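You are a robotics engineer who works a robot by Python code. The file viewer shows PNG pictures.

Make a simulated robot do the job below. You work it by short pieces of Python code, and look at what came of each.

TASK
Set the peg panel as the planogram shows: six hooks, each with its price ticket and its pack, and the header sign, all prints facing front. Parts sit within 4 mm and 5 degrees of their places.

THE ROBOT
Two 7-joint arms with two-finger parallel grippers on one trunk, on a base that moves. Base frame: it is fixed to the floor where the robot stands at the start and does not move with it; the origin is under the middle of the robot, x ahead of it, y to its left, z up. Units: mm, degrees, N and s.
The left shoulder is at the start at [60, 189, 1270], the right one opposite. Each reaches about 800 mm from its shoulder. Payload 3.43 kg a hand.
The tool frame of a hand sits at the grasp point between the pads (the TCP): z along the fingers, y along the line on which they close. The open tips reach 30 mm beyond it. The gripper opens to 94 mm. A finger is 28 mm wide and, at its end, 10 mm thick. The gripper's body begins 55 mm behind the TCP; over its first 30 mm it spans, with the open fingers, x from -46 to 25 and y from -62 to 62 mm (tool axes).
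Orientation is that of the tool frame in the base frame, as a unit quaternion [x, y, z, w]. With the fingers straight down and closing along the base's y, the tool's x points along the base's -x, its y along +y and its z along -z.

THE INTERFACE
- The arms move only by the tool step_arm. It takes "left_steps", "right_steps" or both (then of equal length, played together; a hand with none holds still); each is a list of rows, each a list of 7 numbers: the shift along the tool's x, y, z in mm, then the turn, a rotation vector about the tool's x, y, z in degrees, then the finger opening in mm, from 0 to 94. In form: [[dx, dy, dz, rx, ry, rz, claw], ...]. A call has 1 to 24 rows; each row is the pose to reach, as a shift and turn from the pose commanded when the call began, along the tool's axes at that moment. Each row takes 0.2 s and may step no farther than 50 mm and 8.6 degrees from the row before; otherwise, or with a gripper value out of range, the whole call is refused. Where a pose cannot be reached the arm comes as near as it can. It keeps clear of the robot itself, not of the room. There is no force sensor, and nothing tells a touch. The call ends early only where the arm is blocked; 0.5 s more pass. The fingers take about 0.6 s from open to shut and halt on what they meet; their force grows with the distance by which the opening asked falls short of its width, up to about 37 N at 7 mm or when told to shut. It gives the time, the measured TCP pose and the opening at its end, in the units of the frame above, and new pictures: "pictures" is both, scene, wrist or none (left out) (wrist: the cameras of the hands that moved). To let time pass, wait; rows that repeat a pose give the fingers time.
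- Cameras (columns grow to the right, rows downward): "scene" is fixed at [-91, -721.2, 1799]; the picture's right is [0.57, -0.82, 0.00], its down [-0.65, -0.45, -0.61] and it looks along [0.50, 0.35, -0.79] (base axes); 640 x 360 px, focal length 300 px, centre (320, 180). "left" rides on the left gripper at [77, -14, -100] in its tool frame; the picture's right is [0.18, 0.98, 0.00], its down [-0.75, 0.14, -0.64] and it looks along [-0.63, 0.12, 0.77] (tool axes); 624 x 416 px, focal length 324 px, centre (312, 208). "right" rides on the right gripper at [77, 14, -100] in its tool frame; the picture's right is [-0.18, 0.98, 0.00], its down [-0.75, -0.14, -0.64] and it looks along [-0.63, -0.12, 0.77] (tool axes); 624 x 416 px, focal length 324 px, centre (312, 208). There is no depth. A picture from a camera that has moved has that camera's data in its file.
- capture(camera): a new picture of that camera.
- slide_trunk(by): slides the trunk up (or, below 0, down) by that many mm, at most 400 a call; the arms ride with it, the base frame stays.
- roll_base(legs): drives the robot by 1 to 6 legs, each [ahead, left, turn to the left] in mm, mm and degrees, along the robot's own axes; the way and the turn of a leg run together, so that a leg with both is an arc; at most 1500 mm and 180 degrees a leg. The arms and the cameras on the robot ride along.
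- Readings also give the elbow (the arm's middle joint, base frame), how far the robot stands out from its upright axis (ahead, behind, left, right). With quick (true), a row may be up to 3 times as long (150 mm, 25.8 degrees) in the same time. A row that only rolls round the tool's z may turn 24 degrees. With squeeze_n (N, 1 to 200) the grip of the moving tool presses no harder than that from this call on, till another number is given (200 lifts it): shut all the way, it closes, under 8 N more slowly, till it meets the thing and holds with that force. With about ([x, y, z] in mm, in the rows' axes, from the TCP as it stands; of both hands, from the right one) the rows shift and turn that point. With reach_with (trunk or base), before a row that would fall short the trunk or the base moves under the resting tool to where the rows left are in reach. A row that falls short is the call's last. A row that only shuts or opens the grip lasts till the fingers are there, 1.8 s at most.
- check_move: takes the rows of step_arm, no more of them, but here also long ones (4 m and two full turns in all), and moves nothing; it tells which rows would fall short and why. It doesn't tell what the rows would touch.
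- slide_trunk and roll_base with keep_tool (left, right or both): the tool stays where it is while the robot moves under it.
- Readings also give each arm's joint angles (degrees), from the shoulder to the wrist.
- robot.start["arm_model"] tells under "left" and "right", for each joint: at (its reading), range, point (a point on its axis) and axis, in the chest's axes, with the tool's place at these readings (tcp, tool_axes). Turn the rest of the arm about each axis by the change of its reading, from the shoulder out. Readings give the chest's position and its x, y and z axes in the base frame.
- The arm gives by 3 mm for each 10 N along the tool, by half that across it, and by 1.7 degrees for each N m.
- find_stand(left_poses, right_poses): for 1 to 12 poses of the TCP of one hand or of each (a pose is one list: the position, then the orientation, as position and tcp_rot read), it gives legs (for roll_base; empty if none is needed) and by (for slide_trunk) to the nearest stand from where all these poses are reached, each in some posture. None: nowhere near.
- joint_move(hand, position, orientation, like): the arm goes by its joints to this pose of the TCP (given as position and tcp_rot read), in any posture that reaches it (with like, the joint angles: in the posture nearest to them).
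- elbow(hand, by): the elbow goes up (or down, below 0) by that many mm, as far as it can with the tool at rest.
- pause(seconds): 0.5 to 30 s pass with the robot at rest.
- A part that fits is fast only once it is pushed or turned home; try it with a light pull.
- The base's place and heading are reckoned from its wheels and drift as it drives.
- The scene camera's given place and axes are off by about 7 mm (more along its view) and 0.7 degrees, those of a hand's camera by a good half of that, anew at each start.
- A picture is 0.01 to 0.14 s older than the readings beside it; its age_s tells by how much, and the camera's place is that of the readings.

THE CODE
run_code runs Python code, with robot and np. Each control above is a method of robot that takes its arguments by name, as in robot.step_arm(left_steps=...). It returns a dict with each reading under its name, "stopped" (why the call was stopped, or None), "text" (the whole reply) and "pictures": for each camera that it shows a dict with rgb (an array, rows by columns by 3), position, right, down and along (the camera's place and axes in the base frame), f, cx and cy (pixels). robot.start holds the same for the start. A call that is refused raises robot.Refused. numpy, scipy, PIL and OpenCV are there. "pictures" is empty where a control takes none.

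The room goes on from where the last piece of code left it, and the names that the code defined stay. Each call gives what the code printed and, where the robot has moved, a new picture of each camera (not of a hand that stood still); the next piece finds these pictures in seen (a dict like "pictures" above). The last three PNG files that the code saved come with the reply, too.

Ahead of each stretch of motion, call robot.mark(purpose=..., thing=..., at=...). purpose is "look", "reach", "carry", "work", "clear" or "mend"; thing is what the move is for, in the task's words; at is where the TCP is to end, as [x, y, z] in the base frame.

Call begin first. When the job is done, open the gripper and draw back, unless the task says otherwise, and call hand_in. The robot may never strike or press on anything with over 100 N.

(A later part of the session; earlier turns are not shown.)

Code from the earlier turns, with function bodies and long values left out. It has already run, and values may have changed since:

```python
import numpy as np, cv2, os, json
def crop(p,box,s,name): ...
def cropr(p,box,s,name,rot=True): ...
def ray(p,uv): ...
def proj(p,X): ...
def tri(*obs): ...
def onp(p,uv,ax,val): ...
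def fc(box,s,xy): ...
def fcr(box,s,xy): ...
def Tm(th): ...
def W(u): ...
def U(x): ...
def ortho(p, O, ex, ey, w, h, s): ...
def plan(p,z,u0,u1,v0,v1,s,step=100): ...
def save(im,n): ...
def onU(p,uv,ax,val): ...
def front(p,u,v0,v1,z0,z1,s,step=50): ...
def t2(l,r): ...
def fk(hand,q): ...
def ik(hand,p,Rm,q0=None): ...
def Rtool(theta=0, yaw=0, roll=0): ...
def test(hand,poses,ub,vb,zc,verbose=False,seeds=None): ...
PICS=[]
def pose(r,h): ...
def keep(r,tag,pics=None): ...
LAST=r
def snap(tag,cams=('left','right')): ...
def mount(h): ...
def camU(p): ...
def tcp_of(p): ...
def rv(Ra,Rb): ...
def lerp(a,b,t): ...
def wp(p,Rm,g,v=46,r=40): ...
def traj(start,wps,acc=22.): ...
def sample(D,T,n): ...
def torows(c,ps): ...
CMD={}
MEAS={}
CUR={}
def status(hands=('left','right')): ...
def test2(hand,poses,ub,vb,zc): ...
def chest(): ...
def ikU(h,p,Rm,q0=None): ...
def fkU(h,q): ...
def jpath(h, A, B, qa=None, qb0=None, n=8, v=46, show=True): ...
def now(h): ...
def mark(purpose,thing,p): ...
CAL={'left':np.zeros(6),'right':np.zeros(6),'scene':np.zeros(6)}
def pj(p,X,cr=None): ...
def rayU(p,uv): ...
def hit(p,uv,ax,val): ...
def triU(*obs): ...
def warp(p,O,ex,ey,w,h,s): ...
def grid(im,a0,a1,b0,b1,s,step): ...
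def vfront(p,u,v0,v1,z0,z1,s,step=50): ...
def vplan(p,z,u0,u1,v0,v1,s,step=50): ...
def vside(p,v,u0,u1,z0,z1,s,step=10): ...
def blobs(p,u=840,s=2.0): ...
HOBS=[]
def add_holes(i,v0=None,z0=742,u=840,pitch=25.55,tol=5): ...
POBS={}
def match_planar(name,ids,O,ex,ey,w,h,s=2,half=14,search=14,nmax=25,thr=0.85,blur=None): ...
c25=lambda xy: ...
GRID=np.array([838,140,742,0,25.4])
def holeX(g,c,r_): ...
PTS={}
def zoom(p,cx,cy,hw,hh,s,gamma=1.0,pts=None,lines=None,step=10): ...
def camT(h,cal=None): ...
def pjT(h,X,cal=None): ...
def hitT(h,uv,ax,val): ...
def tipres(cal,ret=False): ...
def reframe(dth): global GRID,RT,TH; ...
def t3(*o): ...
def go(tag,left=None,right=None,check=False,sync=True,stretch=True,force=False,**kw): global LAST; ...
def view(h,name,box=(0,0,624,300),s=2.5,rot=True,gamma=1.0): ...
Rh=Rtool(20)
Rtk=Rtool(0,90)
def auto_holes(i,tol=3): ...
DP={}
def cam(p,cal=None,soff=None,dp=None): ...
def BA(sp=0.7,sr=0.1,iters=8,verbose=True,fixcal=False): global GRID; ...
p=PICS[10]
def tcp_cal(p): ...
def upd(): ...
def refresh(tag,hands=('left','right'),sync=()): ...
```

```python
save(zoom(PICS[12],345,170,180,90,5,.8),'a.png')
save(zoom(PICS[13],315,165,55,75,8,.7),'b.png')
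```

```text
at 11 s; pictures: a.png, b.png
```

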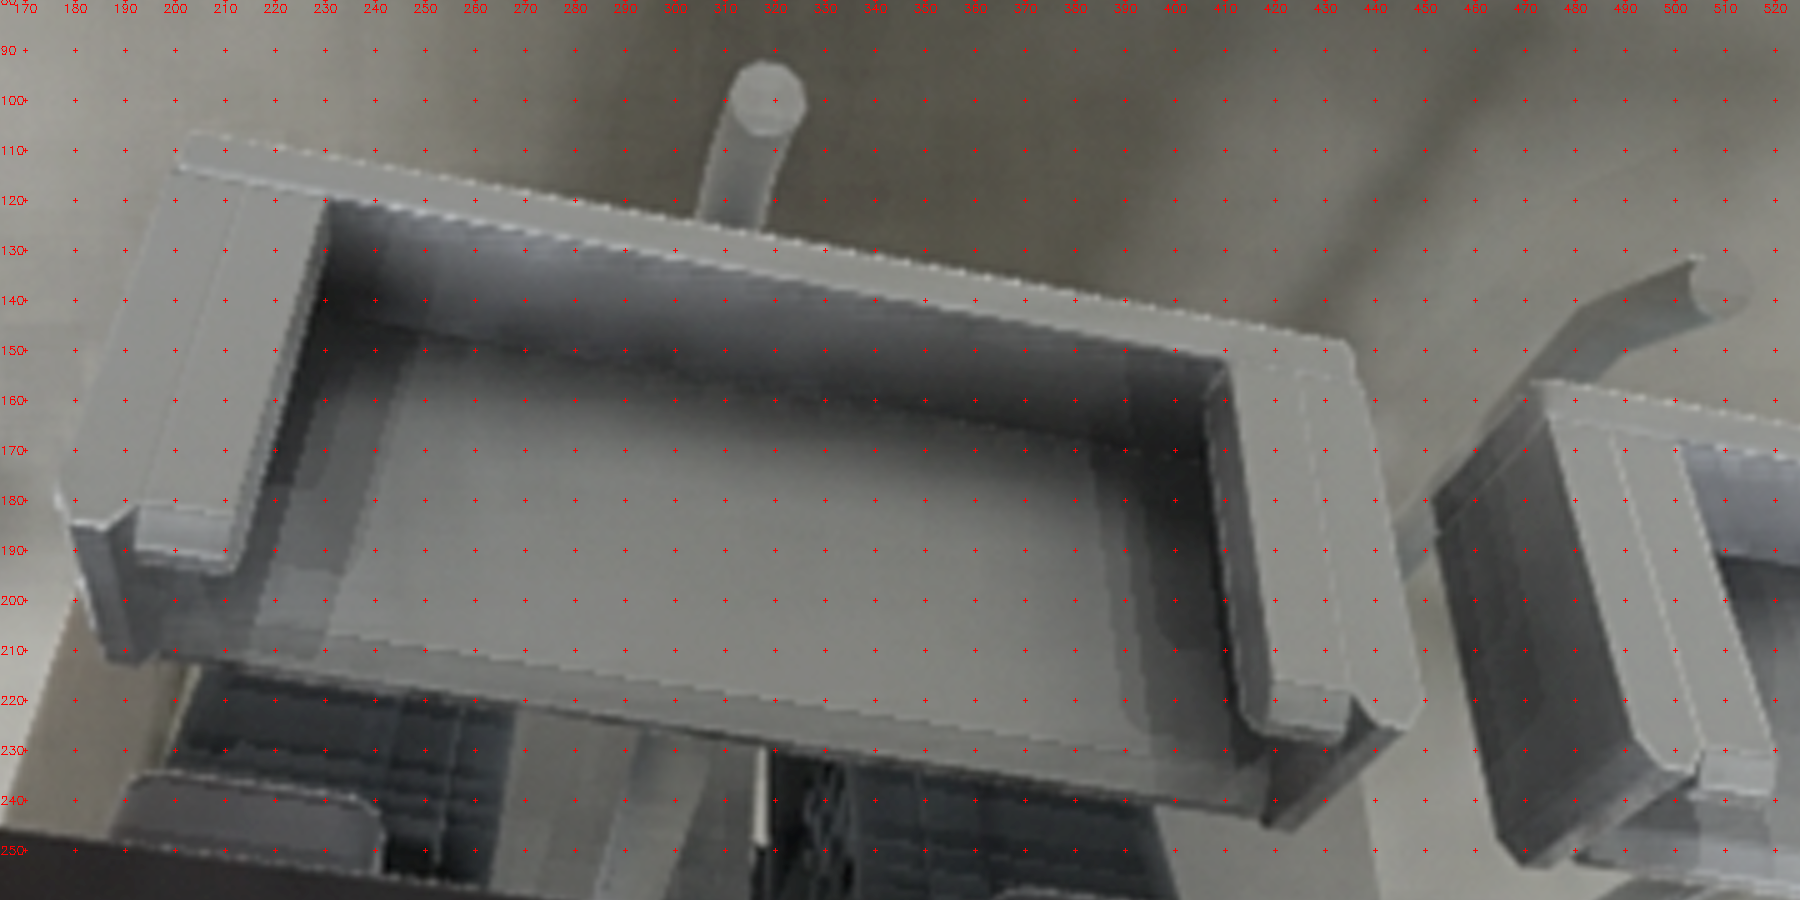

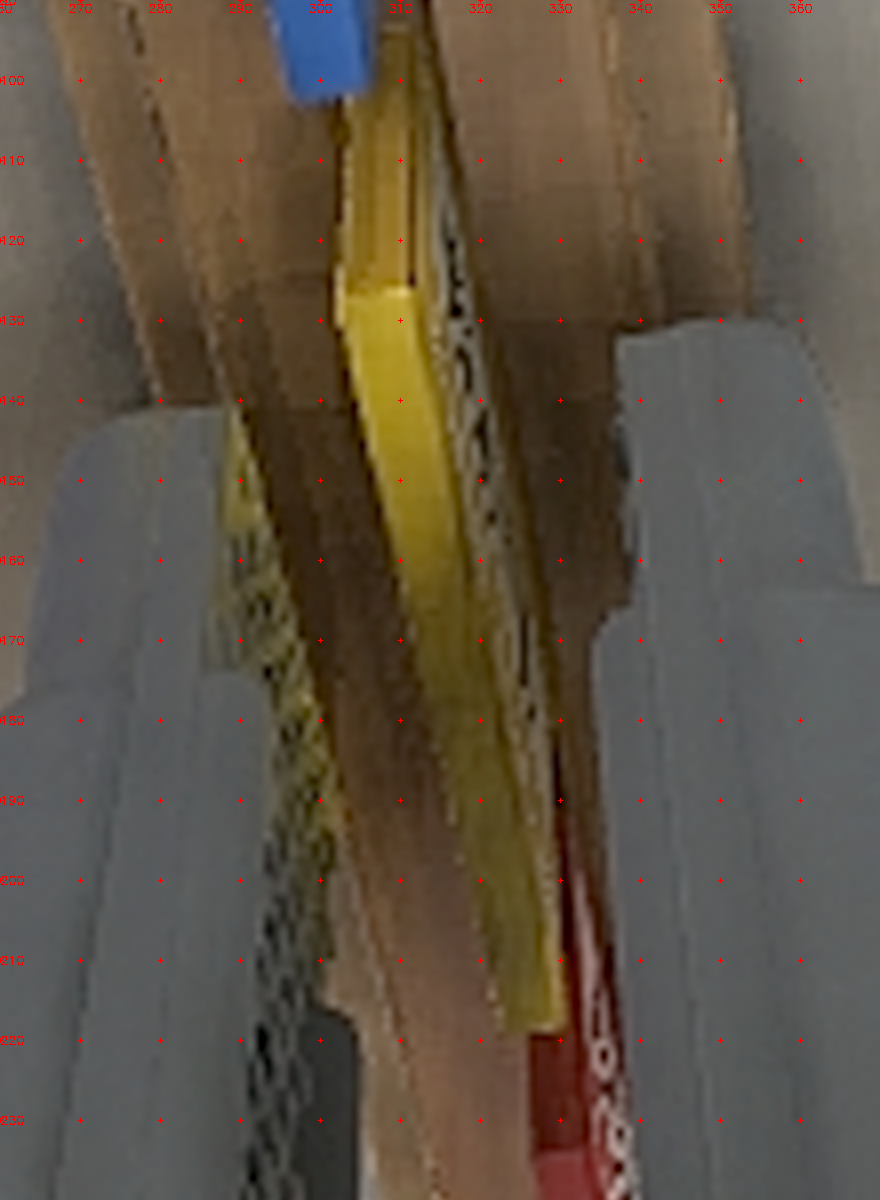

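```python
POBS['hoRB']={12:(202.5,106.3),10:(246.3,2.2)}
POBS['hoLB']={12:(434.5,148.0),10:(379.0,29.8)}
POBS['hoLipR']={12:(231.0,120.0),10:(263.2,7.0)}
POBS['hoLipL']={12:(410.5,152.0),10:(363.8,29.5)}
POBS['ho5RB']={12:(471.5,156.0),10:(400.5,35.0)}
POBS['blFLB'][12]=c25((1198,346))
POBS['tkN']={13:(306.9,126.0),11:(313.3,73.1)}
POBS['tkF']={13:(326.7,219.0),11:(326.9,154.0)}
POBS['tkblF']={13:(301.5,102.3),11:(308.7,53.5)}
POBS['puNLT'][13]=c25((1263,270));POBS['puFLT'][13]=c25((1449,213));POBS['puNLB'][13]=c25((1100,482));POBS['putabNL'][13]=c25((1494,378))
BA(verbose=True);upd()
for n in POBS:
    if n.startswith(('ho','tk','pu')): print(n,t3(*POBS[n].items()))
p=PICS[12];uf=PTS['hoRB'][0]/2+PTS['hoLB'][0]/2
for n,uv in [('Rwall out top',(176,178)),('Rwall ridge',(182.5,185.5)),('Rwall inner top',(192.5,181)),('Lwall inner top',(435,218.5)),('Lwall ridge',(444,226)),('Lwall out',(449.5,219)),('Rinner bot',(214.5,117)),('Linner bot',(424.5,154.5))]:
    print(n,hit(p,uv,0,uf))
zf=PTS['hoLipR'][2]/2+PTS['hoLipL'][2]/2
print('floor back',hit(p,(250,147),2,zf),hit(p,(383,168),2,zf),'lip inner',hit(p,(406.5,160),2,zf))
ub=hit(p,(320,158),2,zf)[0]
print('back plate chamfer start',hit(p,(320,218.5),0,ub),'top',hit(p,(320,228.5),0,ub+1.5))
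print('tip',t3((12,(318.5,99.8)),(9,(600,156.3))),'h5 tip',hit(p,(509.5,137.5),1,221.7))
print(MEAS['left'][0],MEAS['right'][0])
print('ticket in tool',[hitT('right',uv,1,0) for uv in [(306.9,126.0),(326.7,219.0)]],[(PTS[n]-MEAS['right'][0])@MEAS['right'][1] for n in ('tkN','tkF')])
print('holder in tool',[(PTS[n]-MEAS['left'][0])@MEAS['left'][1] for n in ('hoRB','hoLB','hoLipR','hoLipL')])
```

```text
left [ 3.91  2.44  2.97  0.48  0.51 -0.46] +- [0.26 0.48 1.03 0.07 0.08 0.07]
right [-2.39 -1.93 -3.68 -0.2  -0.14 -0.32] +- [0.28 0.49 0.97 0.06 0.08 0.08]
scene [ -5.83  -4.27 -10.02  -0.37   0.04  -0.16] +- [2.02 1.96 1.69 0.08 0.1  0.09]
grid [835.44 130.73 744.88   0.14  25.39] [0.83 0.54 1.01 0.1  0.02] soff {0: array([-2.76, -0.09,  0.23]), 1: array([0., 0., 0.])}
{0: 0.5, 1: 0.3, 2: 0.3, 3: 0.3, 4: 0.2, 8: 0.4, 9: 0.5, 10: 0.3, 11: 0.4, 12: 0.2, 13: 0.3}
puNLT (array([ 535.63, -302.32,  792.56]), [[0.1, -0.4], [-0.0, -0.1], [0.1, 0.2], [0.2, 0.6], [0.0, 0.2]])
puFLT (array([ 568.88, -297.74,  792.77]), [[-0.0, 0.2], [-0.3, -0.0], [-0.0, -0.2], [0.2, -0.1], [-0.0, -0.1]])
puNLB (array([ 536.26, -302.14,  717.21]), [[0.2, 0.3], [-0.2, -0.1], [0.1, -0.0], [-0.2, -0.2]])
puNRT (array([ 545.6 , -380.52,  794.87]), [[0.0, 0.1], [0.1, 0.0], [-0.2, -0.3]])
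puFRT (array([ 578.39, -376.37,  794.79]), [[-0.1, 0.0], [-0.3, -0.2], [0.4, 0.2]])
putabNL (array([ 554.12, -323.77,  793.44]), [[-0.0, -0.0], [0.1, 0.2], [-0.4, 0.0], [0.1, -0.0]])
hoRB (array([493.7 , 124.05, 786.87]), [[-0.0, -0.0], [0.0, 0.0]])
hoLB (array([491.59, 182.99, 788.61]), [[0.1, -0.0], [-0.1, 0.1]])
hoLipR (array([491.36, 131.92, 791.86]), [[-0.1, -0.0], [0.1, 0.0]])
hoLipL (array([490.97, 175.8 , 792.09]), [[-0.1, 0.0], [0.2, -0.1]])
ho5RB (array([491.31, 192.97, 789.31]), [[0.0, -0.0], [-0.1, 0.0]])
tkN (array([ 468.72, -301.23,  762.87]), [[0.3, 0.0], [-0.4, -0.1]])
tkF (array([ 468.71, -250.39,  762.68]), [[-0.0, -0.0], [0.0, 0.0]])
tkblF (array([ 469.  , -311.35,  763.29]), [[-0.1, -0.0], [0.2, 0.0]])
Rwall out top [492.64 124.08 809.12]
Rwall ridge [492.64 125.79 810.67]
Rwall inner top [492.64 127.41 809.23]
Lwall inner top [492.64 180.92 809.13]
Lwall ridge [492.64 182.87 810.73]
Lwall out [492.64 184.53 808.65]
Rinner bot [492.64 127.82 790.63]
Linner bot [492.64 180.56 790.46]
floor back [499.62 136.49 791.97] [498.84 171.75 791.97] lip inner [494.17 176.25 791.97]
back plate chamfer start [499.2  155.68 809.86] top [500.7  156.1  811.68]
tip (array([505.86, 153.87, 762.51]), [[-0.0, -0.1], [0.1, 0.4]]) h5 tip [505.47 221.7  763.25]
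[537.85 153.69 778.87] [ 468.36 -276.84  781.47]
ticket in tool [array([26.35,  0.  , 14.52]), array([-24.1 ,   0.  ,  16.04])] [array([24.33, -0.35, 18.72]), array([-26.5 ,  -0.31,  18.72])]
holder in tool [array([ 38.58, -29.8 , -22.7 ]), array([ 40.1 ,  29.12, -25.25]), array([ 39.07, -21.95, -28.21]), array([ 39.46,  21.93, -28.69])]
at 11 s; pictures: none, as the robot has not moved
```

```python
def go(tag,left=None,right=None,check=False,sync=True,stretch=True,force=False,pre=None,post=None,**kw):
    global LAST
    plans={h:w for h,w in (('left',left),('right',right)) if w}
    pre=pre or {};post=post or {}
    hands=[h for h in ('left','right') if h in plans or h in pre or h in post]
    st={h:((MEAS[h][0],MEAS[h][1],CMD[h][2]) if sync is True or (sync and h in sync) else CMD[h]) for h in hands}
    s0={h:(st[h][0],st[h][1],pre.get(h,st[h][2])) for h in hands}
    tr={h:traj(s0[h],plans[h]) for h in plans}
    ns={h:max(1,int(np.ceil(tr[h][1][-1]-0.05))) for h in plans};n=max(ns.values()) if ns else 0
    ps={}
    for h in hands:
        if h in plans:
            m=n if stretch else ns[h]
            ps[h]=sample(*tr[h],m);ps[h]+=[ps[h][-1]]*(n-m)
        else: ps[h]=[s0[h]]*n
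        if pre: ps[h]=[s0[h]]+ps[h]
        if post:
            e=ps[h][-1] if ps[h] else s0[h]
            ps[h]=ps[h]+([e] if n else [])+[(e[0],e[1],post.get(h,e[2]))]
    n=len(ps[hands[0]])
    idx=np.unique(np.linspace(0,n-1,min(n,24)).round().astype(int))
    c=robot.check_move(**{h+'_steps':torows(st[h],[ps[h][i] for i in idx]) for h in hands})
    ok='every row is in reach' in c['text']
    if check or not ok: print(tag,n,'rows:',c['text'])
    if check: return ok
    if not ok and not force: raise RuntimeError('not in reach')
    k=int(np.ceil(n/24));cuts=np.linspace(0,n,k+1).round().astype(int);bad=False
    for a,b in zip(cuts[:-1],cuts[1:]):
        LAST=robot.step_arm(**{h+'_steps':torows(st[h],ps[h][a:b]) for h in hands},**kw)
        for h in hands: st[h]=CMD[h]=ps[h][b-1]
        if LAST['stopped'] or 'out of reach' in LAST['text']: print('STOPPED',LAST['text']);bad=True;break
    print(n,'rows, t',LAST['t'])
    refresh(tag);status(tuple(hands))
    if bad: raise RuntimeError('stopped')
    return LAST
def up(h,dz,g=None,v=30,d=(0,0)):
    return wp(MEAS[h][0]+[d[0],d[1],dz],MEAS[h][1],CMD[h][2] if g is None else g,v=v,r=10)
GL0=MEAS['left'];GR0=MEAS['right']
mark('carry','hook and yellow price ticket',MEAS['left'][0]+[0,0,60])
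go('lift1',left=[up('left',25,0,14),up('left',60,0,30)],right=[up('right',20,0,14),up('right',60,0,30)],pre=dict(left=0,right=0))
view('left','a.png',gamma=.8);view('right','b.png',gamma=.8)
```

```text
5 rows, t 12.9
lift1 {'left': 14, 'right': 15}
  left meas [539.28 156.05 836.91] -cmd [ 1.43  2.36 -1.96] rot [ 0.02 -0.01  0.02] grip 8.2 q [14.9, 57.4, 46.4, 108.2, -6.6, -51.7, -9.6]
  right meas [ 468.17 -277.55  842.27] -cmd [-0.19 -0.71  0.8 ] rot [-0.13 -0.07  0.15] grip 2.7 q [4.2, 49.1, 53.4, 107.3, 0.5, -29.9, -94.8]
at 13 s; pictures: scene, right, left, a.png, b.png
```

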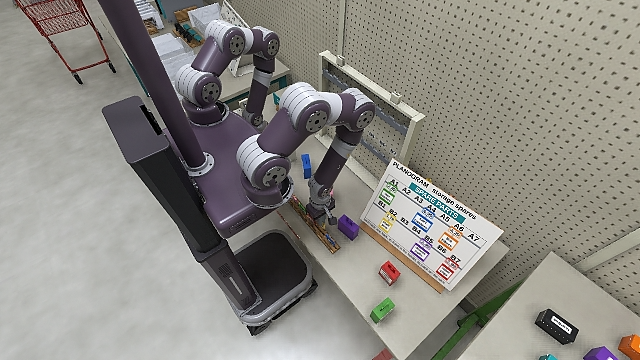

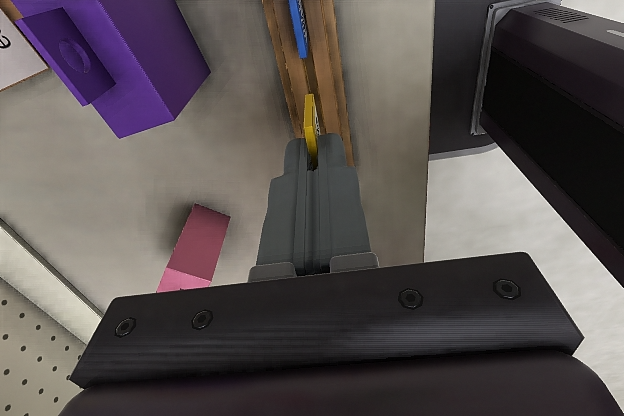

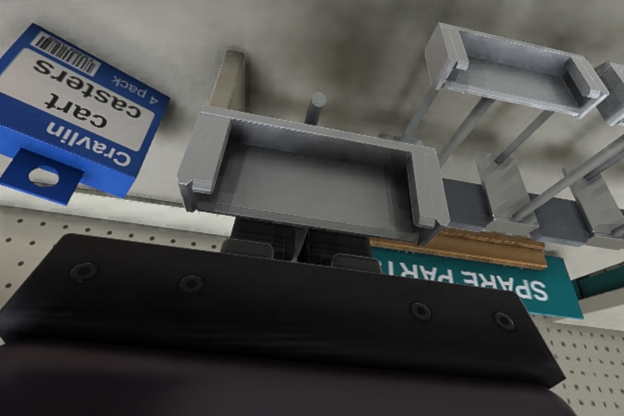

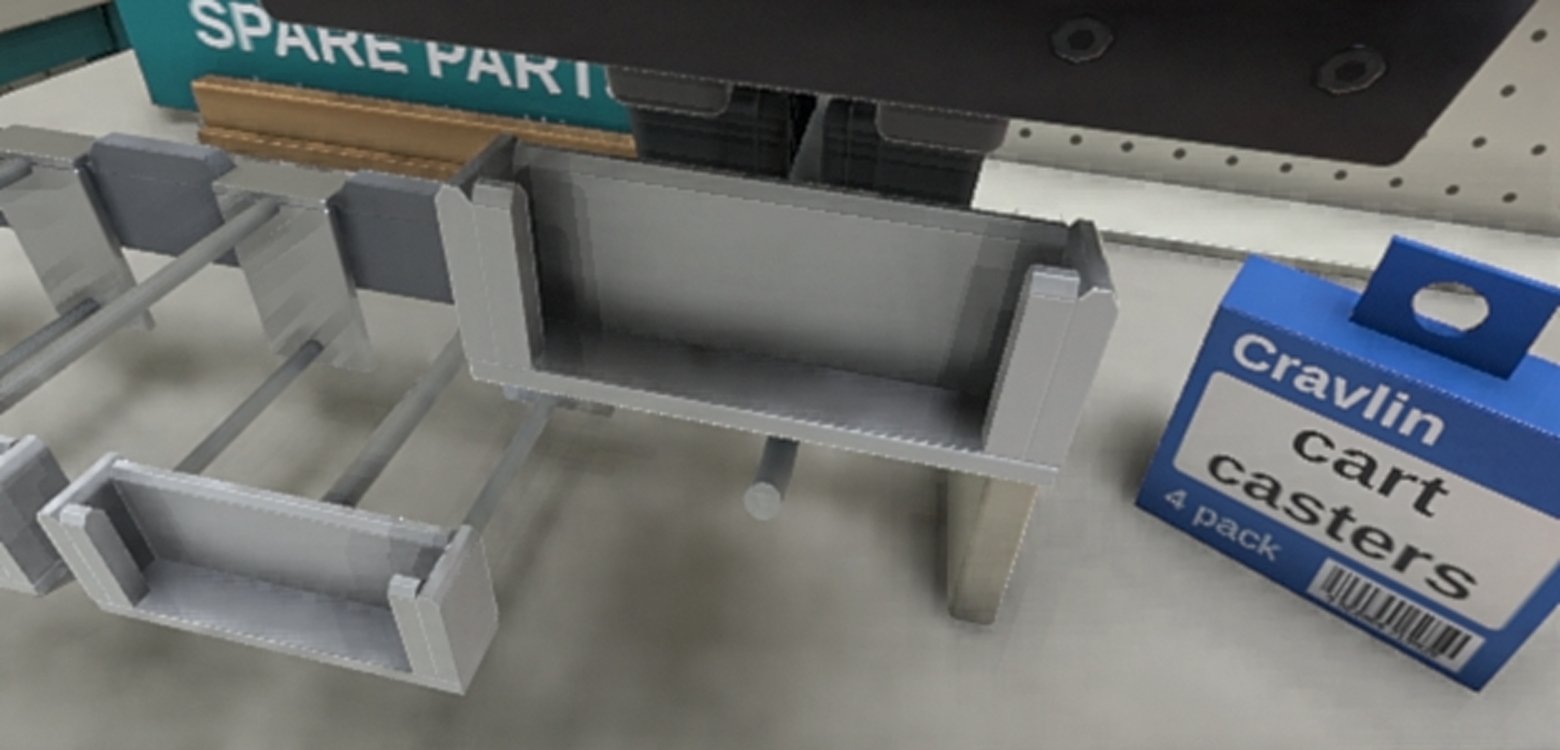

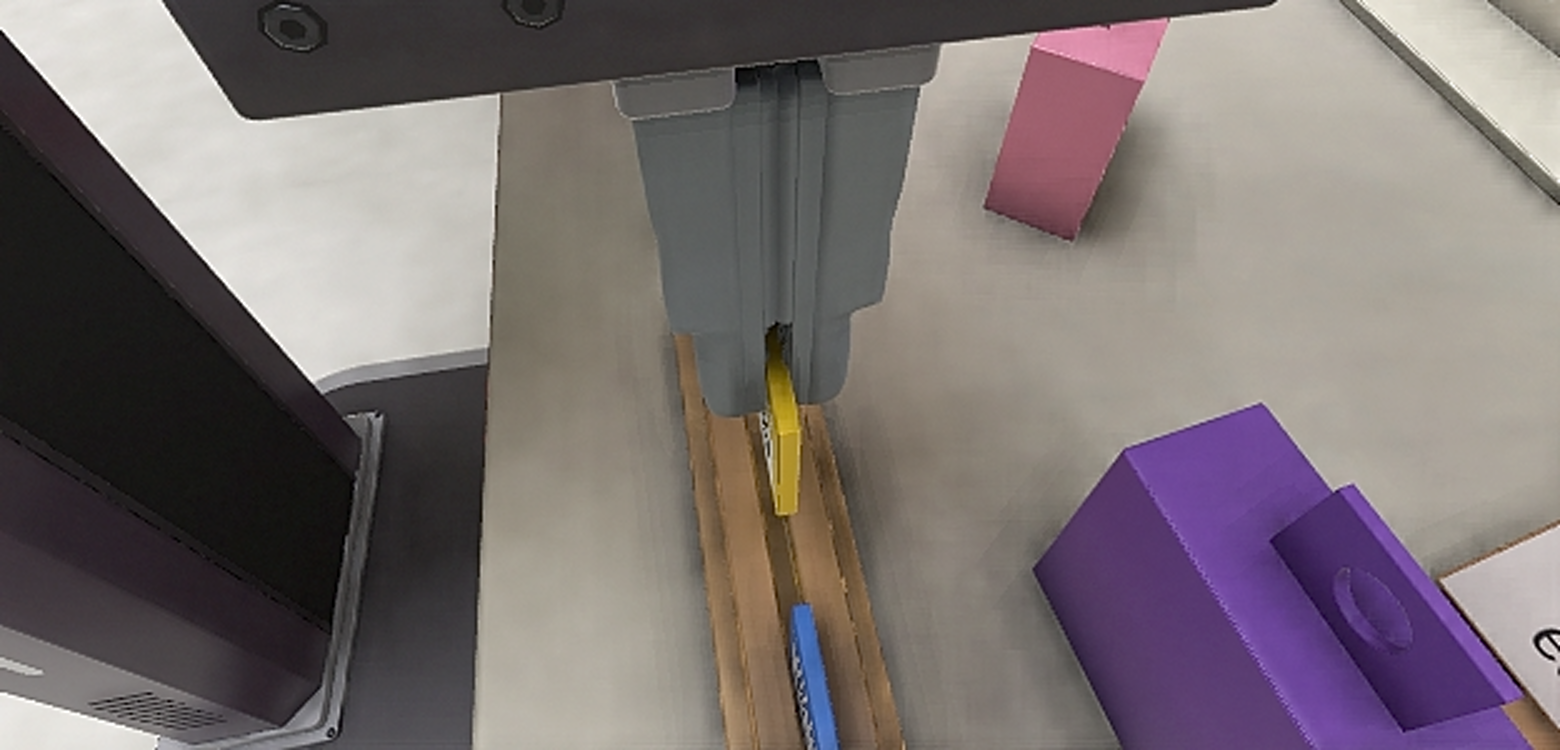

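```python
auto_holes(14);auto_holes(15)
POBS['blFLB'][14]=c25((1135,503));POBS['blFRB'][14]=c25((1479,690));POBS['blFLT'][14]=c25((1221,305));POBS['blBLT'][14]=c25((1249,255));POBS['ho5RB'][14]=c25((463,695))
POBS['puNLT'][15]=c25((1127,450));POBS['puFLT'][15]=c25((1262,403));POBS['puNLB'][15]=c25((1033,570));POBS['putabNL'][15]=c25((1269,539))
BA(verbose=False,iters=4);upd();status();print(DP[14],DP[15],GRID)
ub=805.5
save(np.vstack([vfront(PICS[3],ub,-130,130,1075,1135,6,10),vfront(PICS[3],ub,-130,130,885,945,6,10),vfront(PICS[4],ub,-320,-60,885,945,6,10),vfront(PICS[1],ub,-260,0,885,945,6,10)]),'a.png')
save(np.hstack([vfront(PICS[8],ub,-130,-40,885,945,6,10),vfront(PICS[4],ub,0,150,1075,1135,6,10)]),'b.png')
save(zoom(PICS[15],312,125,30,45,12,.7),'c.png')
```

```text
holes 14 5 5
holes 15 10 10
  left meas [538.76 155.2  837.78] -cmd [ 0.92  1.51 -1.09] rot [0.09 0.   0.03] grip 8.2 q [14.9, 57.4, 46.4, 108.2, -6.6, -51.7, -9.6]
  right meas [ 467.78 -277.45  842.47] -cmd [-0.58 -0.61  1.  ] rot [-0.1  -0.04  0.15] grip 2.7 q [4.2, 49.1, 53.4, 107.3, 0.5, -29.9, -94.8]
[-0.5  -0.71  0.9  -0.07  0.01 -0.03] [-0.46  0.15  0.23 -0.03 -0.03 -0.01] [835.73 130.82 744.59   0.13  25.4 ]
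at 13 s; pictures: a.png, b.png, c.png
```

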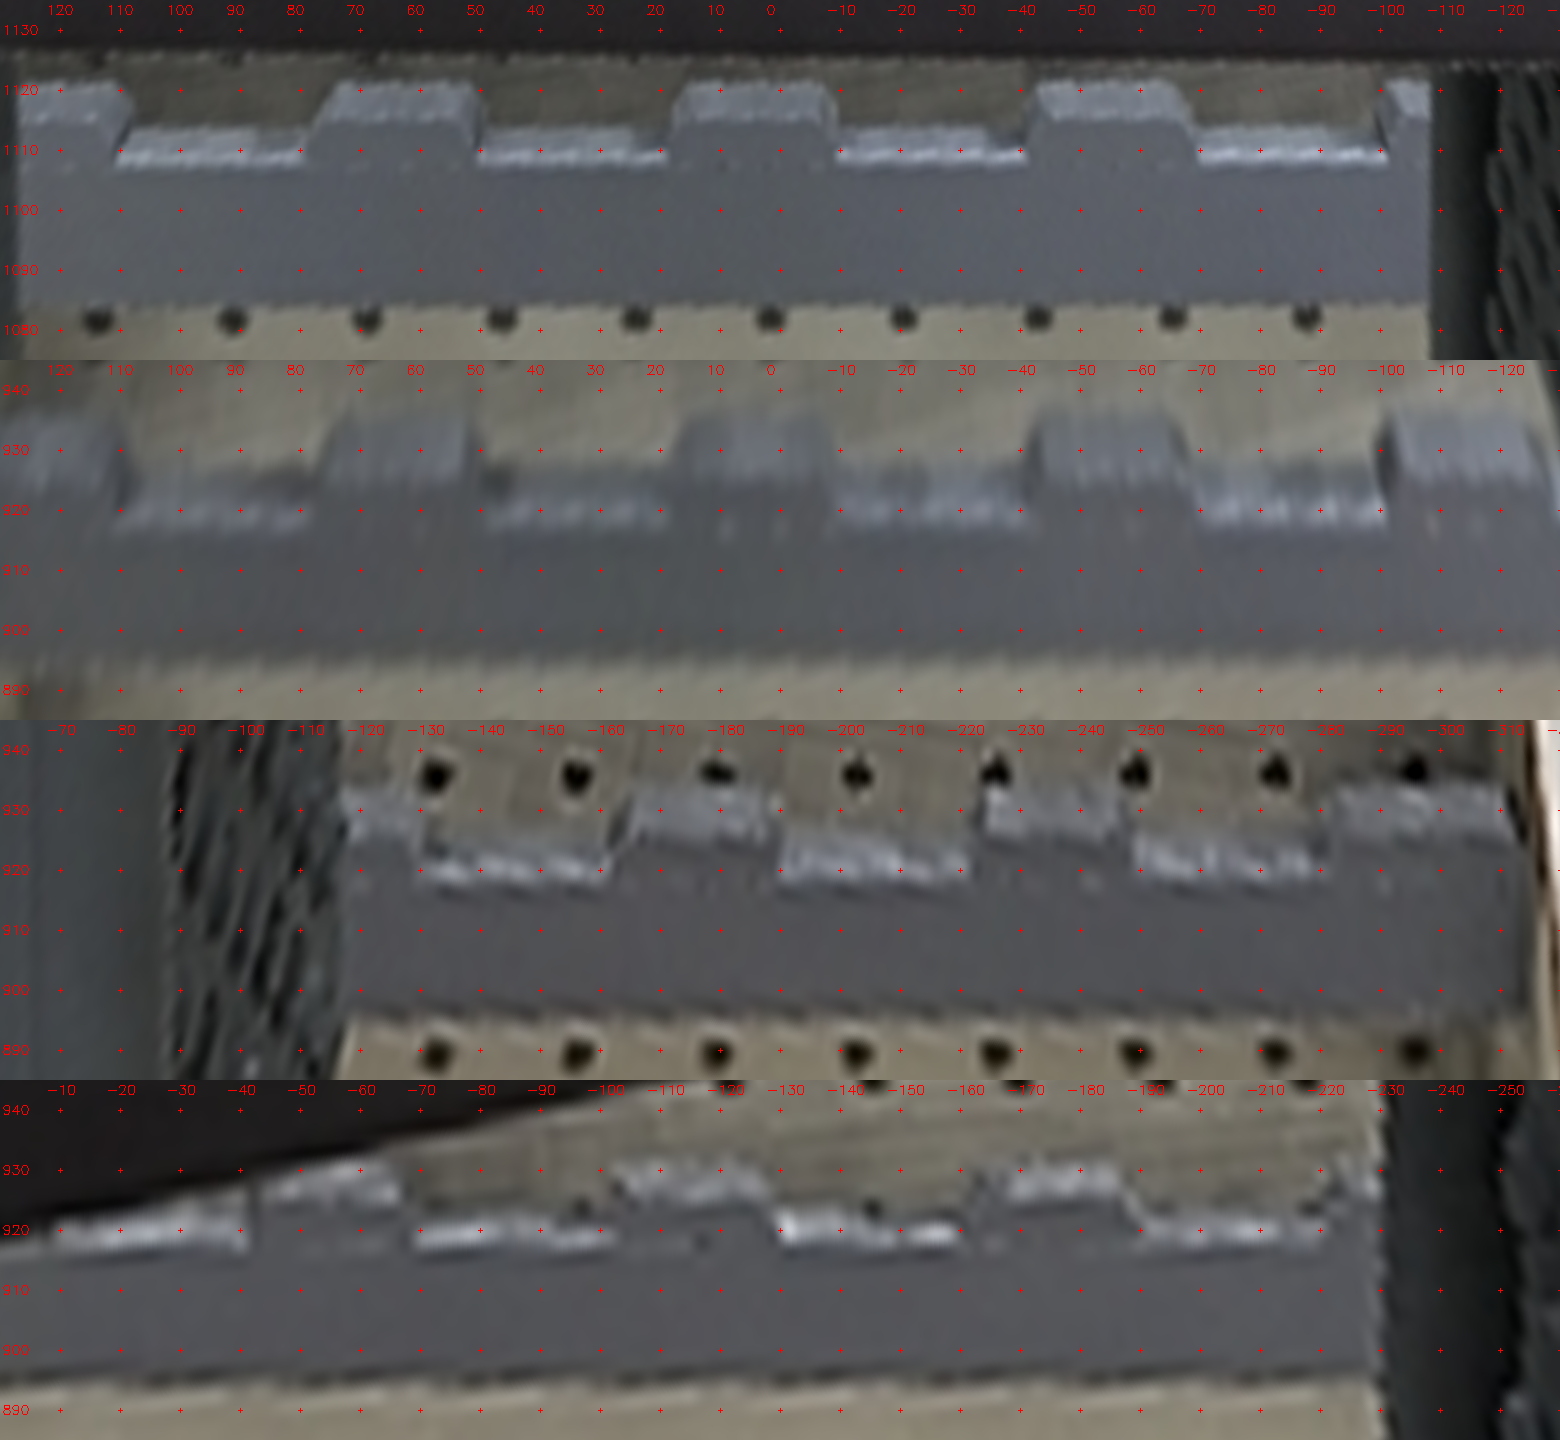

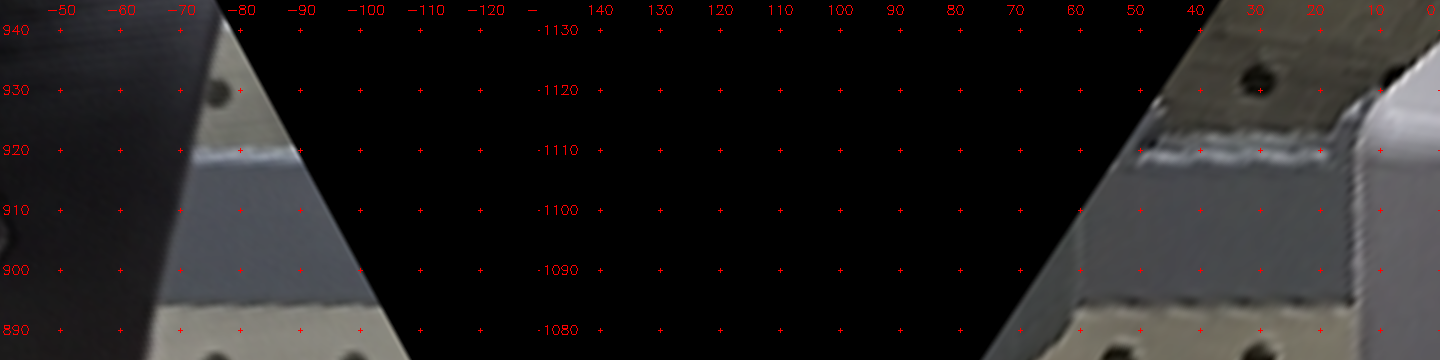

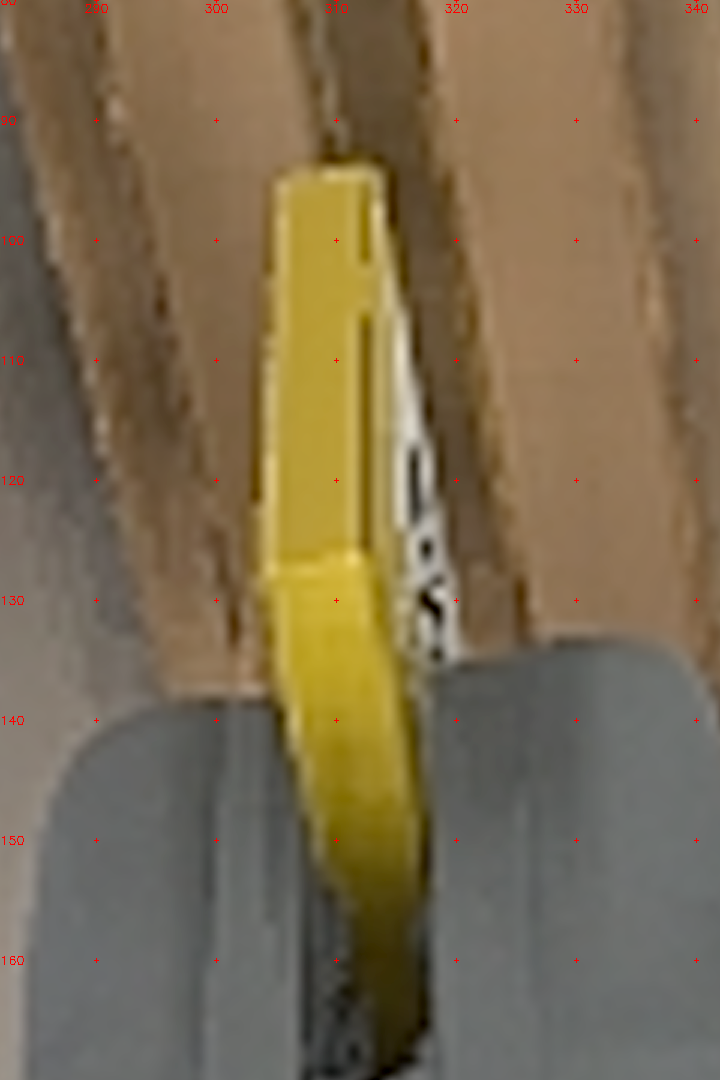

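```python
print('ticket in tool top',hitT('right',(308.2,126.5),0,25.35),'bottom',hitT('right',(309.3,93.5),0,25.35))
COLV={i:94.6-60*(i-1) for i in range(1,8)}
def barU(v): return 805.5+(-85-v)*0.0023
DZ={'B':115.4,'A':305.4}
def hook_target(spot,G,hv):
    v=COLV[int(spot[1])]
    return G[0]+np.array([barU(v)-584.5,v-hv,DZ[spot[0]]])
T=hook_target('B2',GL0,153.7);print(T)
for d in ([-25,0,30],[0,0,30],[0,0,0],[-40,0,70]): print(ikU('left',T+d,GL0[1]))
for s in ('B5','B7','A1','A4','A6'):
    for d in ([-25,0,30],[0,0,0]): print(s,ikU('left',hook_target(s,GL0,153.7)+d,GL0[1]))
pl=[wp([570,140,905],GL0[1],0),wp(T+[-22,0,30],GL0[1],0)]
pr=[wp([520,-250,930],Rtk,0),wp([700,-115,1060],Rtk,0)]
go('x',left=pl,right=pr,check=True)
```

```text
ticket in tool top [25.35  0.32 15.84] bottom [25.35  0.33 50.4 ]
[758.57  34.59 894.27]
(array([-12.2 ,  52.29,  20.02,  98.82,  21.04, -11.66,  -8.95]), np.float64(0.0004691872457570366))
(array([-11.39,  57.9 ,  11.78,  97.82,  28.06,  -8.29, -16.87]), np.float64(0.0010713322862282609))
(array([-11.39,  61.25,  15.44,  92.21,  24.13,  -9.55, -12.9 ]), np.float64(0.0007422551674641272))
(array([-12.74,  45.04,  18.63, 106.85,  23.11, -11.13, -10.51]), np.float64(0.0005575607783737124))
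B5 (array([-35.73,  69.65,  -3.99,  92.72, 112.94, -12.63, -79.2 ]), np.float64(0.004085278987149944))
B5 (array([-33.89,  61.99,  27.83,  61.3 , -43.52,  16.2 ,  74.81]), np.float64(0.0017019564291634972))
B7 (array([-46.46,  72.93,  11.18,  53.97, -29.05,  30.98,  70.33]), np.float64(0.0006365675682511105))
B7 (array([-44.51,  84.91,   4.27,  44.43, -25.37,  34.34,  64.31]), np.float64(0.0006218289928021458))
A1 (array([ -2.72,  21.62,  16.09, 110.46,  -4.52,  11.69,   7.2 ]), np.float64(0.00021153883387454758))
A1 (array([ -2.51,  28.57,  16.85, 104.19,  -4.74,  10.25,   7.25]), np.float64(0.00022842562866876872))
A4 (array([-28.9 ,  26.25,  19.89,  94.46, -24.69,  23.48,  50.48]), np.float64(0.0006552133087372859))
A4 (array([-27.27,  32.81,  20.39,  88.39, -24.73,  22.16,  49.14]), np.float64(0.0006666893721688698))
A6 (array([-41.54,  40.99,  10.8 ,  78.99, -22.88,  36.01,  58.81]), np.float64(0.00045558397638250443))
A6 (array([-39.61,  47.69,  10.08,  73.4 , -22.47,  35.1 ,  56.75]), np.float64(0.0004503237123236186))
x 10 rows: every row is in reach
at 13 s; pictures: scene
```

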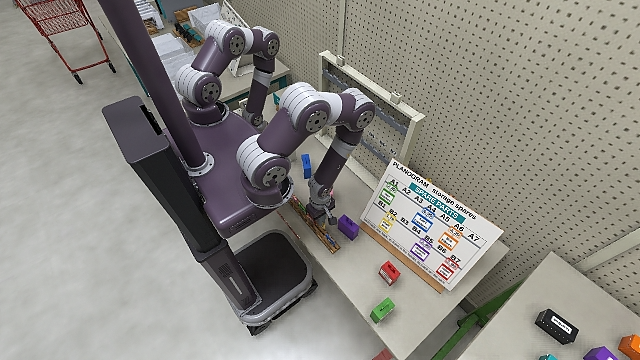

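```python
def loc(hands=('left','right'),tol=4):
    # pose of the current hand pictures from the panel's holes (priors: the readings)
    for h in hands:
        p=CUR[h];i=p['id']
        HOBS[:]=[o for o in HOBS if o[0]!=i];auto_holes(i,tol)
    BA(verbose=False,iters=3);upd()
    for h in hands: print(' ',h,'loc',MEAS[h][0],'-cmd',MEAS[h][0]-CMD[h][0],'rot',rv(CMD[h][1],MEAS[h][1]),'dp',DP.get(CUR[h]['id']))
mark('carry','hook to B2',T+[-22,0,30])
go('preB2',left=pl,right=pr)
loc()
view('left','a.png',gamma=.8);view('right','b.png',gamma=.8)
```

```text
10 rows, t 15.4
preB2 {'left': 16, 'right': 17}
  left meas [738.37  33.98 925.17] -cmd [ 1.8 -0.6  0.9] rot [ 0.11  0.11 -0.  ] grip 8.2 q [-12.3, 51.7, 20.7, 97.7, 22.7, -10.7, -10.6]
  right meas [ 698.96 -115.6  1060.99] -cmd [-1.04 -0.6   0.99] rot [-0.18 -0.32  0.17] grip 2.7 q [-21.0, 35.7, 14.7, 94.6, 0.4, 35.0, -69.6]
holes 16 24 24
holes 17 66 68
  left loc [737.37  33.13 924.52] -cmd [ 0.8  -1.45  0.26] rot [ 0.1   0.14 -0.02] dp [-0.95 -0.89 -0.59  0.01  0.03  0.02]
  right loc [ 699.7  -114.55 1060.84] -cmd [-0.3   0.45  0.84] rot [-0.18 -0.27  0.18] dp [ 0.73  1.16 -0.07 -0.06 -0.   -0.01]
at 15 s; pictures: scene, right, left, a.png, b.png
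```

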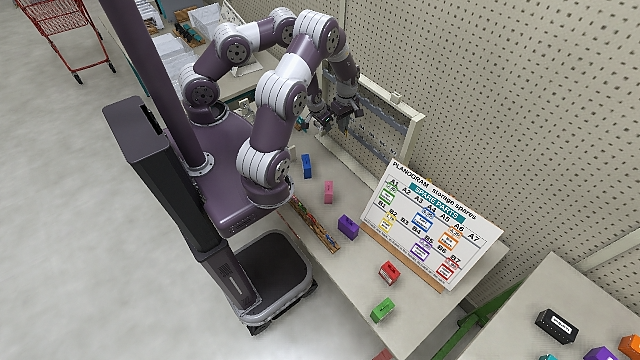

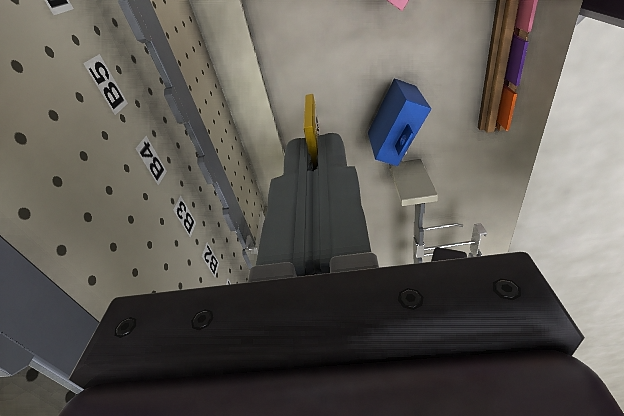

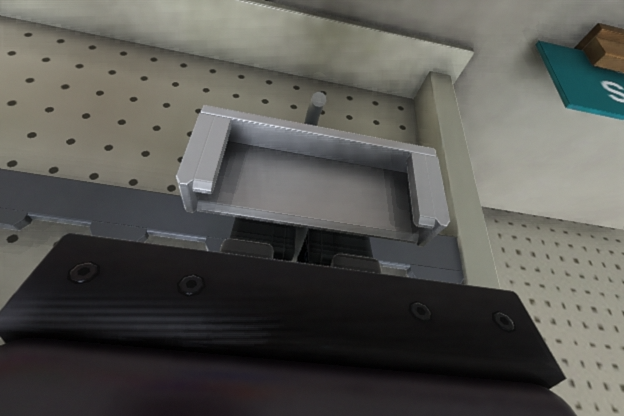

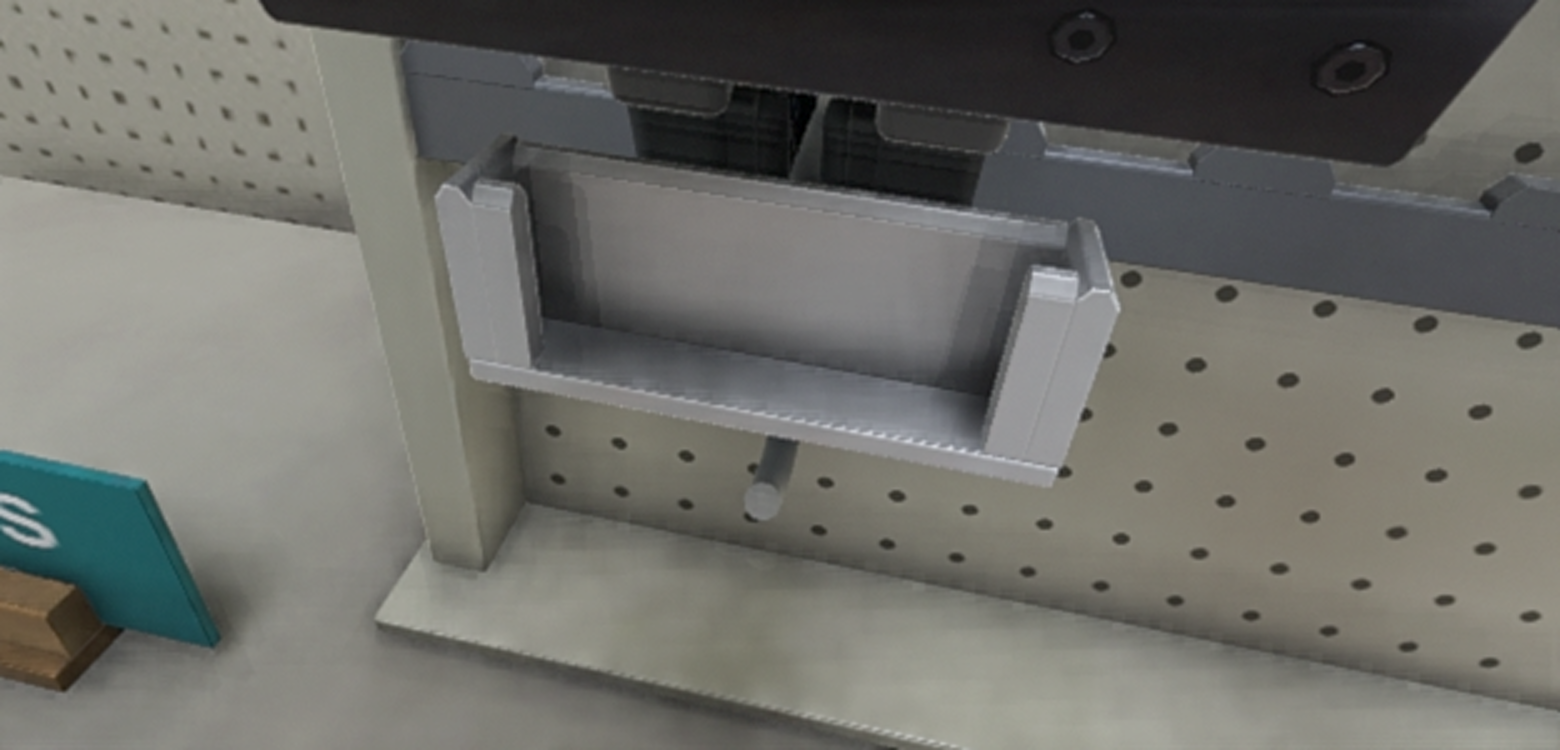

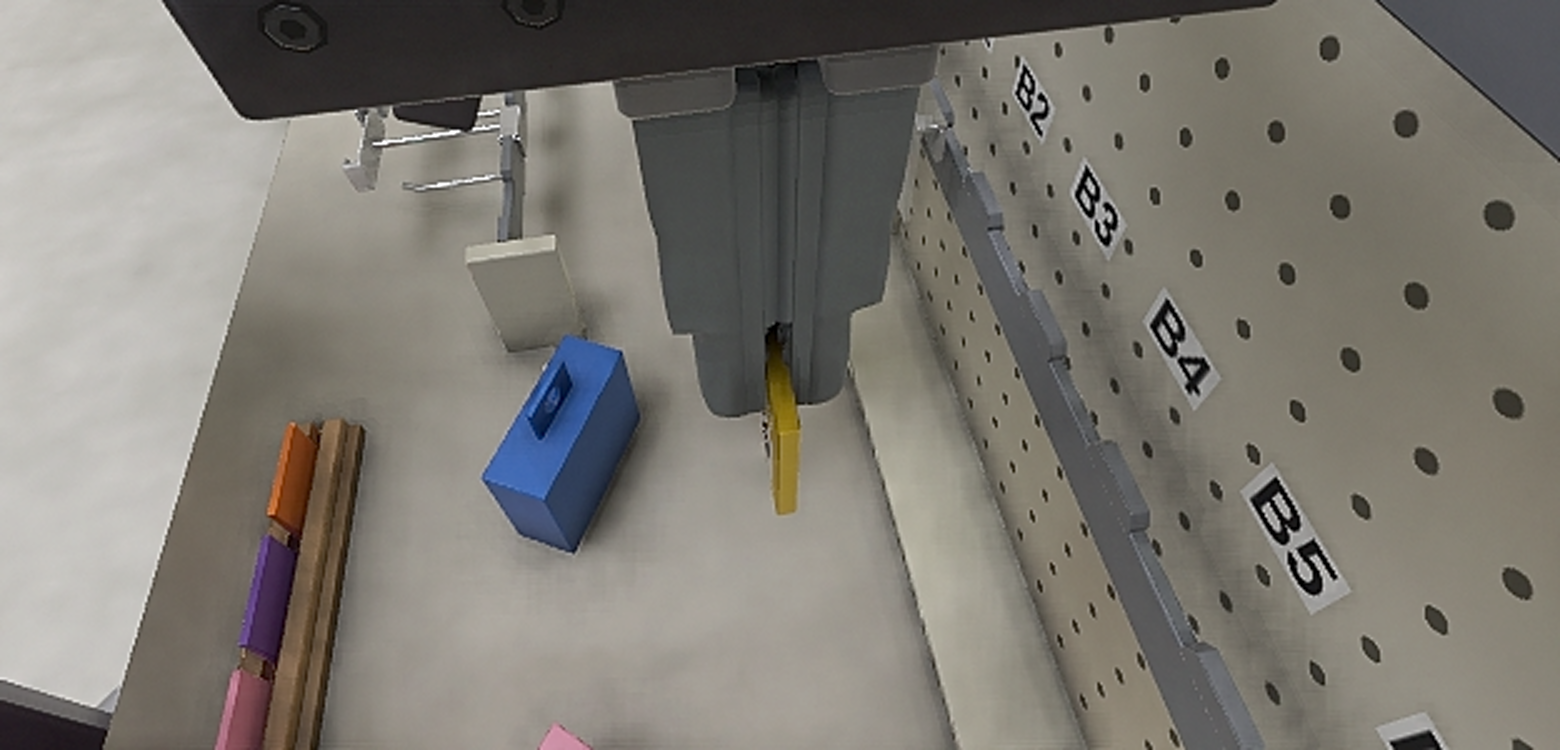

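```python
print(GRID,CAL)
save(np.vstack([vfront(PICS[16],805.3,-130,150,880,940,6,10),vplan(PICS[17],925.3,790,830,-230,50,6,10)]),'a.png')
save(zoom(PICS[17],245,250,30,30,14,.8),'b.png')
```

```text
[835.86 130.72 744.87   0.11  25.4 ] {'left': array([ 3.87,  2.56,  2.72,  0.47,  0.51, -0.46]), 'right': array([-2.37, -1.58, -3.7 , -0.15, -0.16, -0.31]), 'scene': array([ -5.83,  -4.48, -10.35,  -0.37,   0.05,  -0.14])}
at 15 s; pictures: a.png, b.png
```

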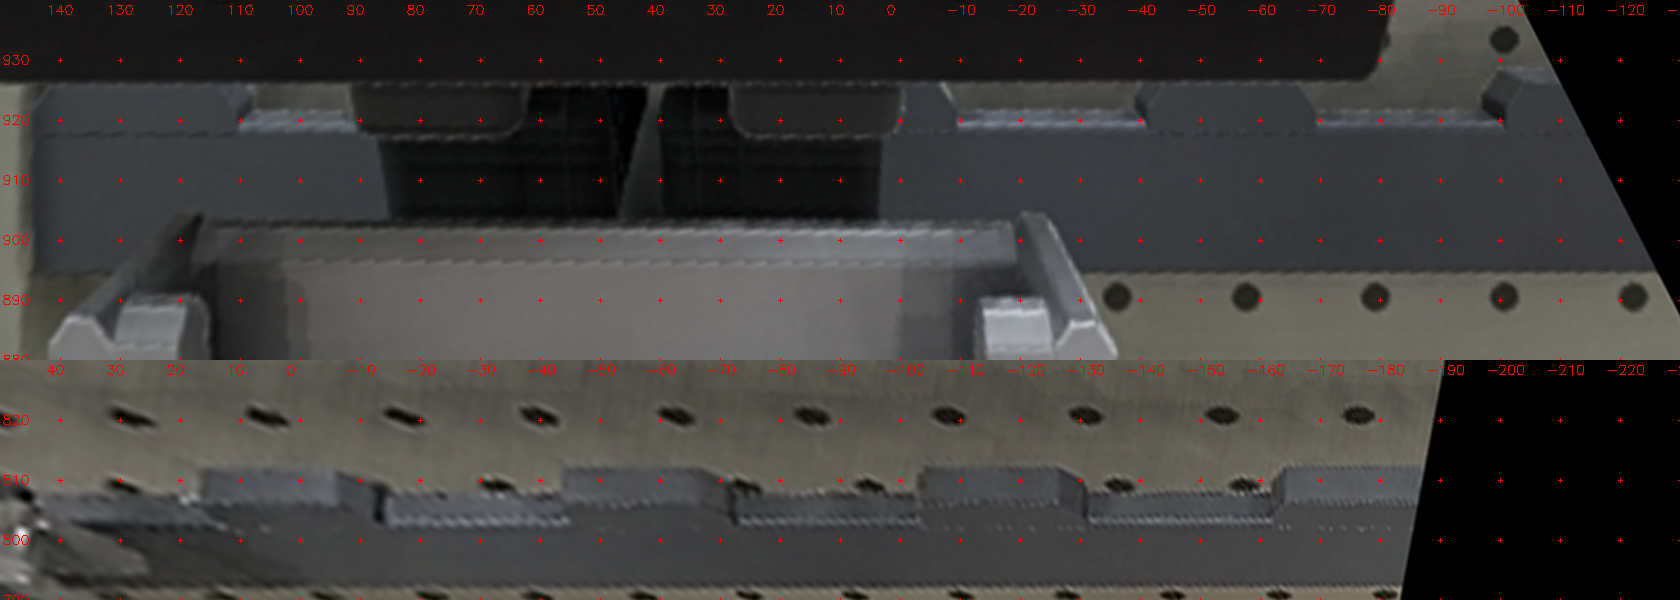

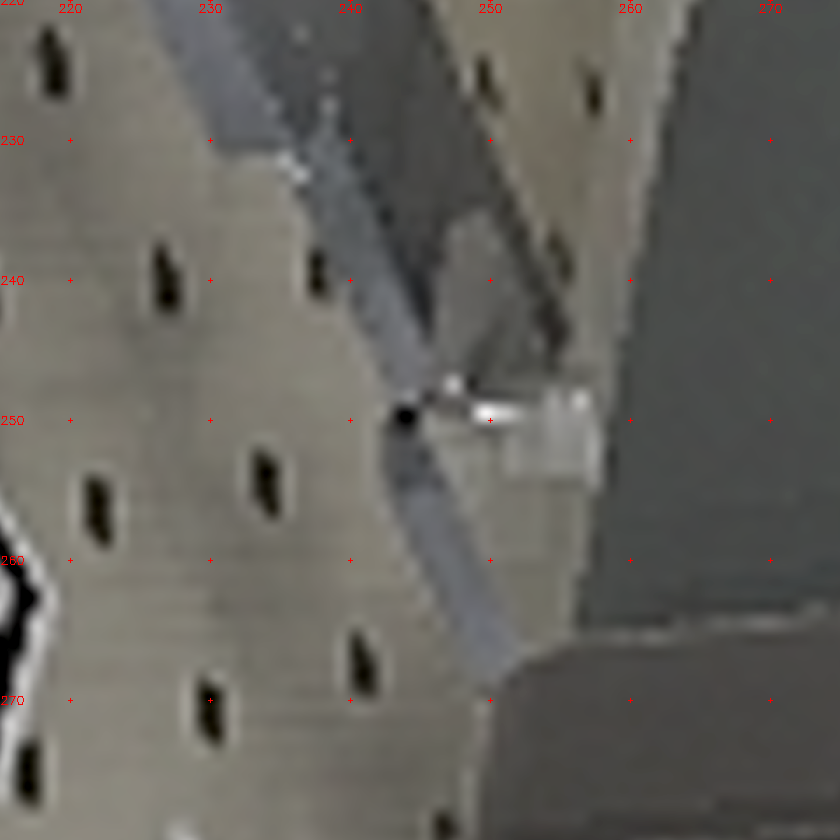

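```python
p=PICS[17]
for uv in [(246.3,247.5),(247,236.5),(249.5,235),(257,247.5)]: print(uv,hit(p,uv,1,18.1))
d=MEAS['left'][0]-GL0[0];print('expected saddle back top',np.array([593,138.8,807.5])+d)
for z in (915,920,925,930,935,940,952): print(z,pj(p,[593+d[0],18.1,z]))
```

```text
(246.3, 247.5) [791.74  18.1  949.66]
(247, 236.5) [793.48  18.1  934.55]
(249.5, 235) [791.15  18.1  932.87]
(257, 247.5) [780.82  18.1  951.51]
expected saddle back top [792.53  18.25 953.16]
915 [250.79 222.99]
920 [250.08 226.3 ]
925 [249.35 229.69]
930 [248.61 233.15]
935 [247.85 236.7 ]
940 [247.07 240.33]
952 [245.13 249.41]
at 15 s; pictures: none, as the robot has not moved
```

```python
T=hook_target('B2',GL0,153.7)+[0.9,0,0]
mark('carry','hook into notch B2',T)
go('seatB2',left=[wp(T+[0,0,28],GL0[1],0,v=16,r=4),wp(T+[0,0,0],GL0[1],0,v=10)])
loc(('left',))
view('left','a.png',gamma=.8);save(zoom(CUR['right'],245,240,40,40,10,.8),'b.png')
```

```text
5 rows, t 16.7
seatB2 {'left': 18, 'right': 19}
  left meas [759.37  35.65 895.93] -cmd [-0.11  1.06  1.66] rot [-0.14 -0.27 -0.03] grip 8.2 q [-11.3, 59.3, 18.4, 90.8, 24.9, -9.5, -13.7]
holes 18 27 27
  left loc [758.79  35.23 895.24] -cmd [-0.68  0.65  0.97] rot [-0.08 -0.25 -0.08] dp [-0.55 -0.37 -0.65 -0.08  0.02  0.03]
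at 17 s; pictures: scene, left, a.png, b.png
```

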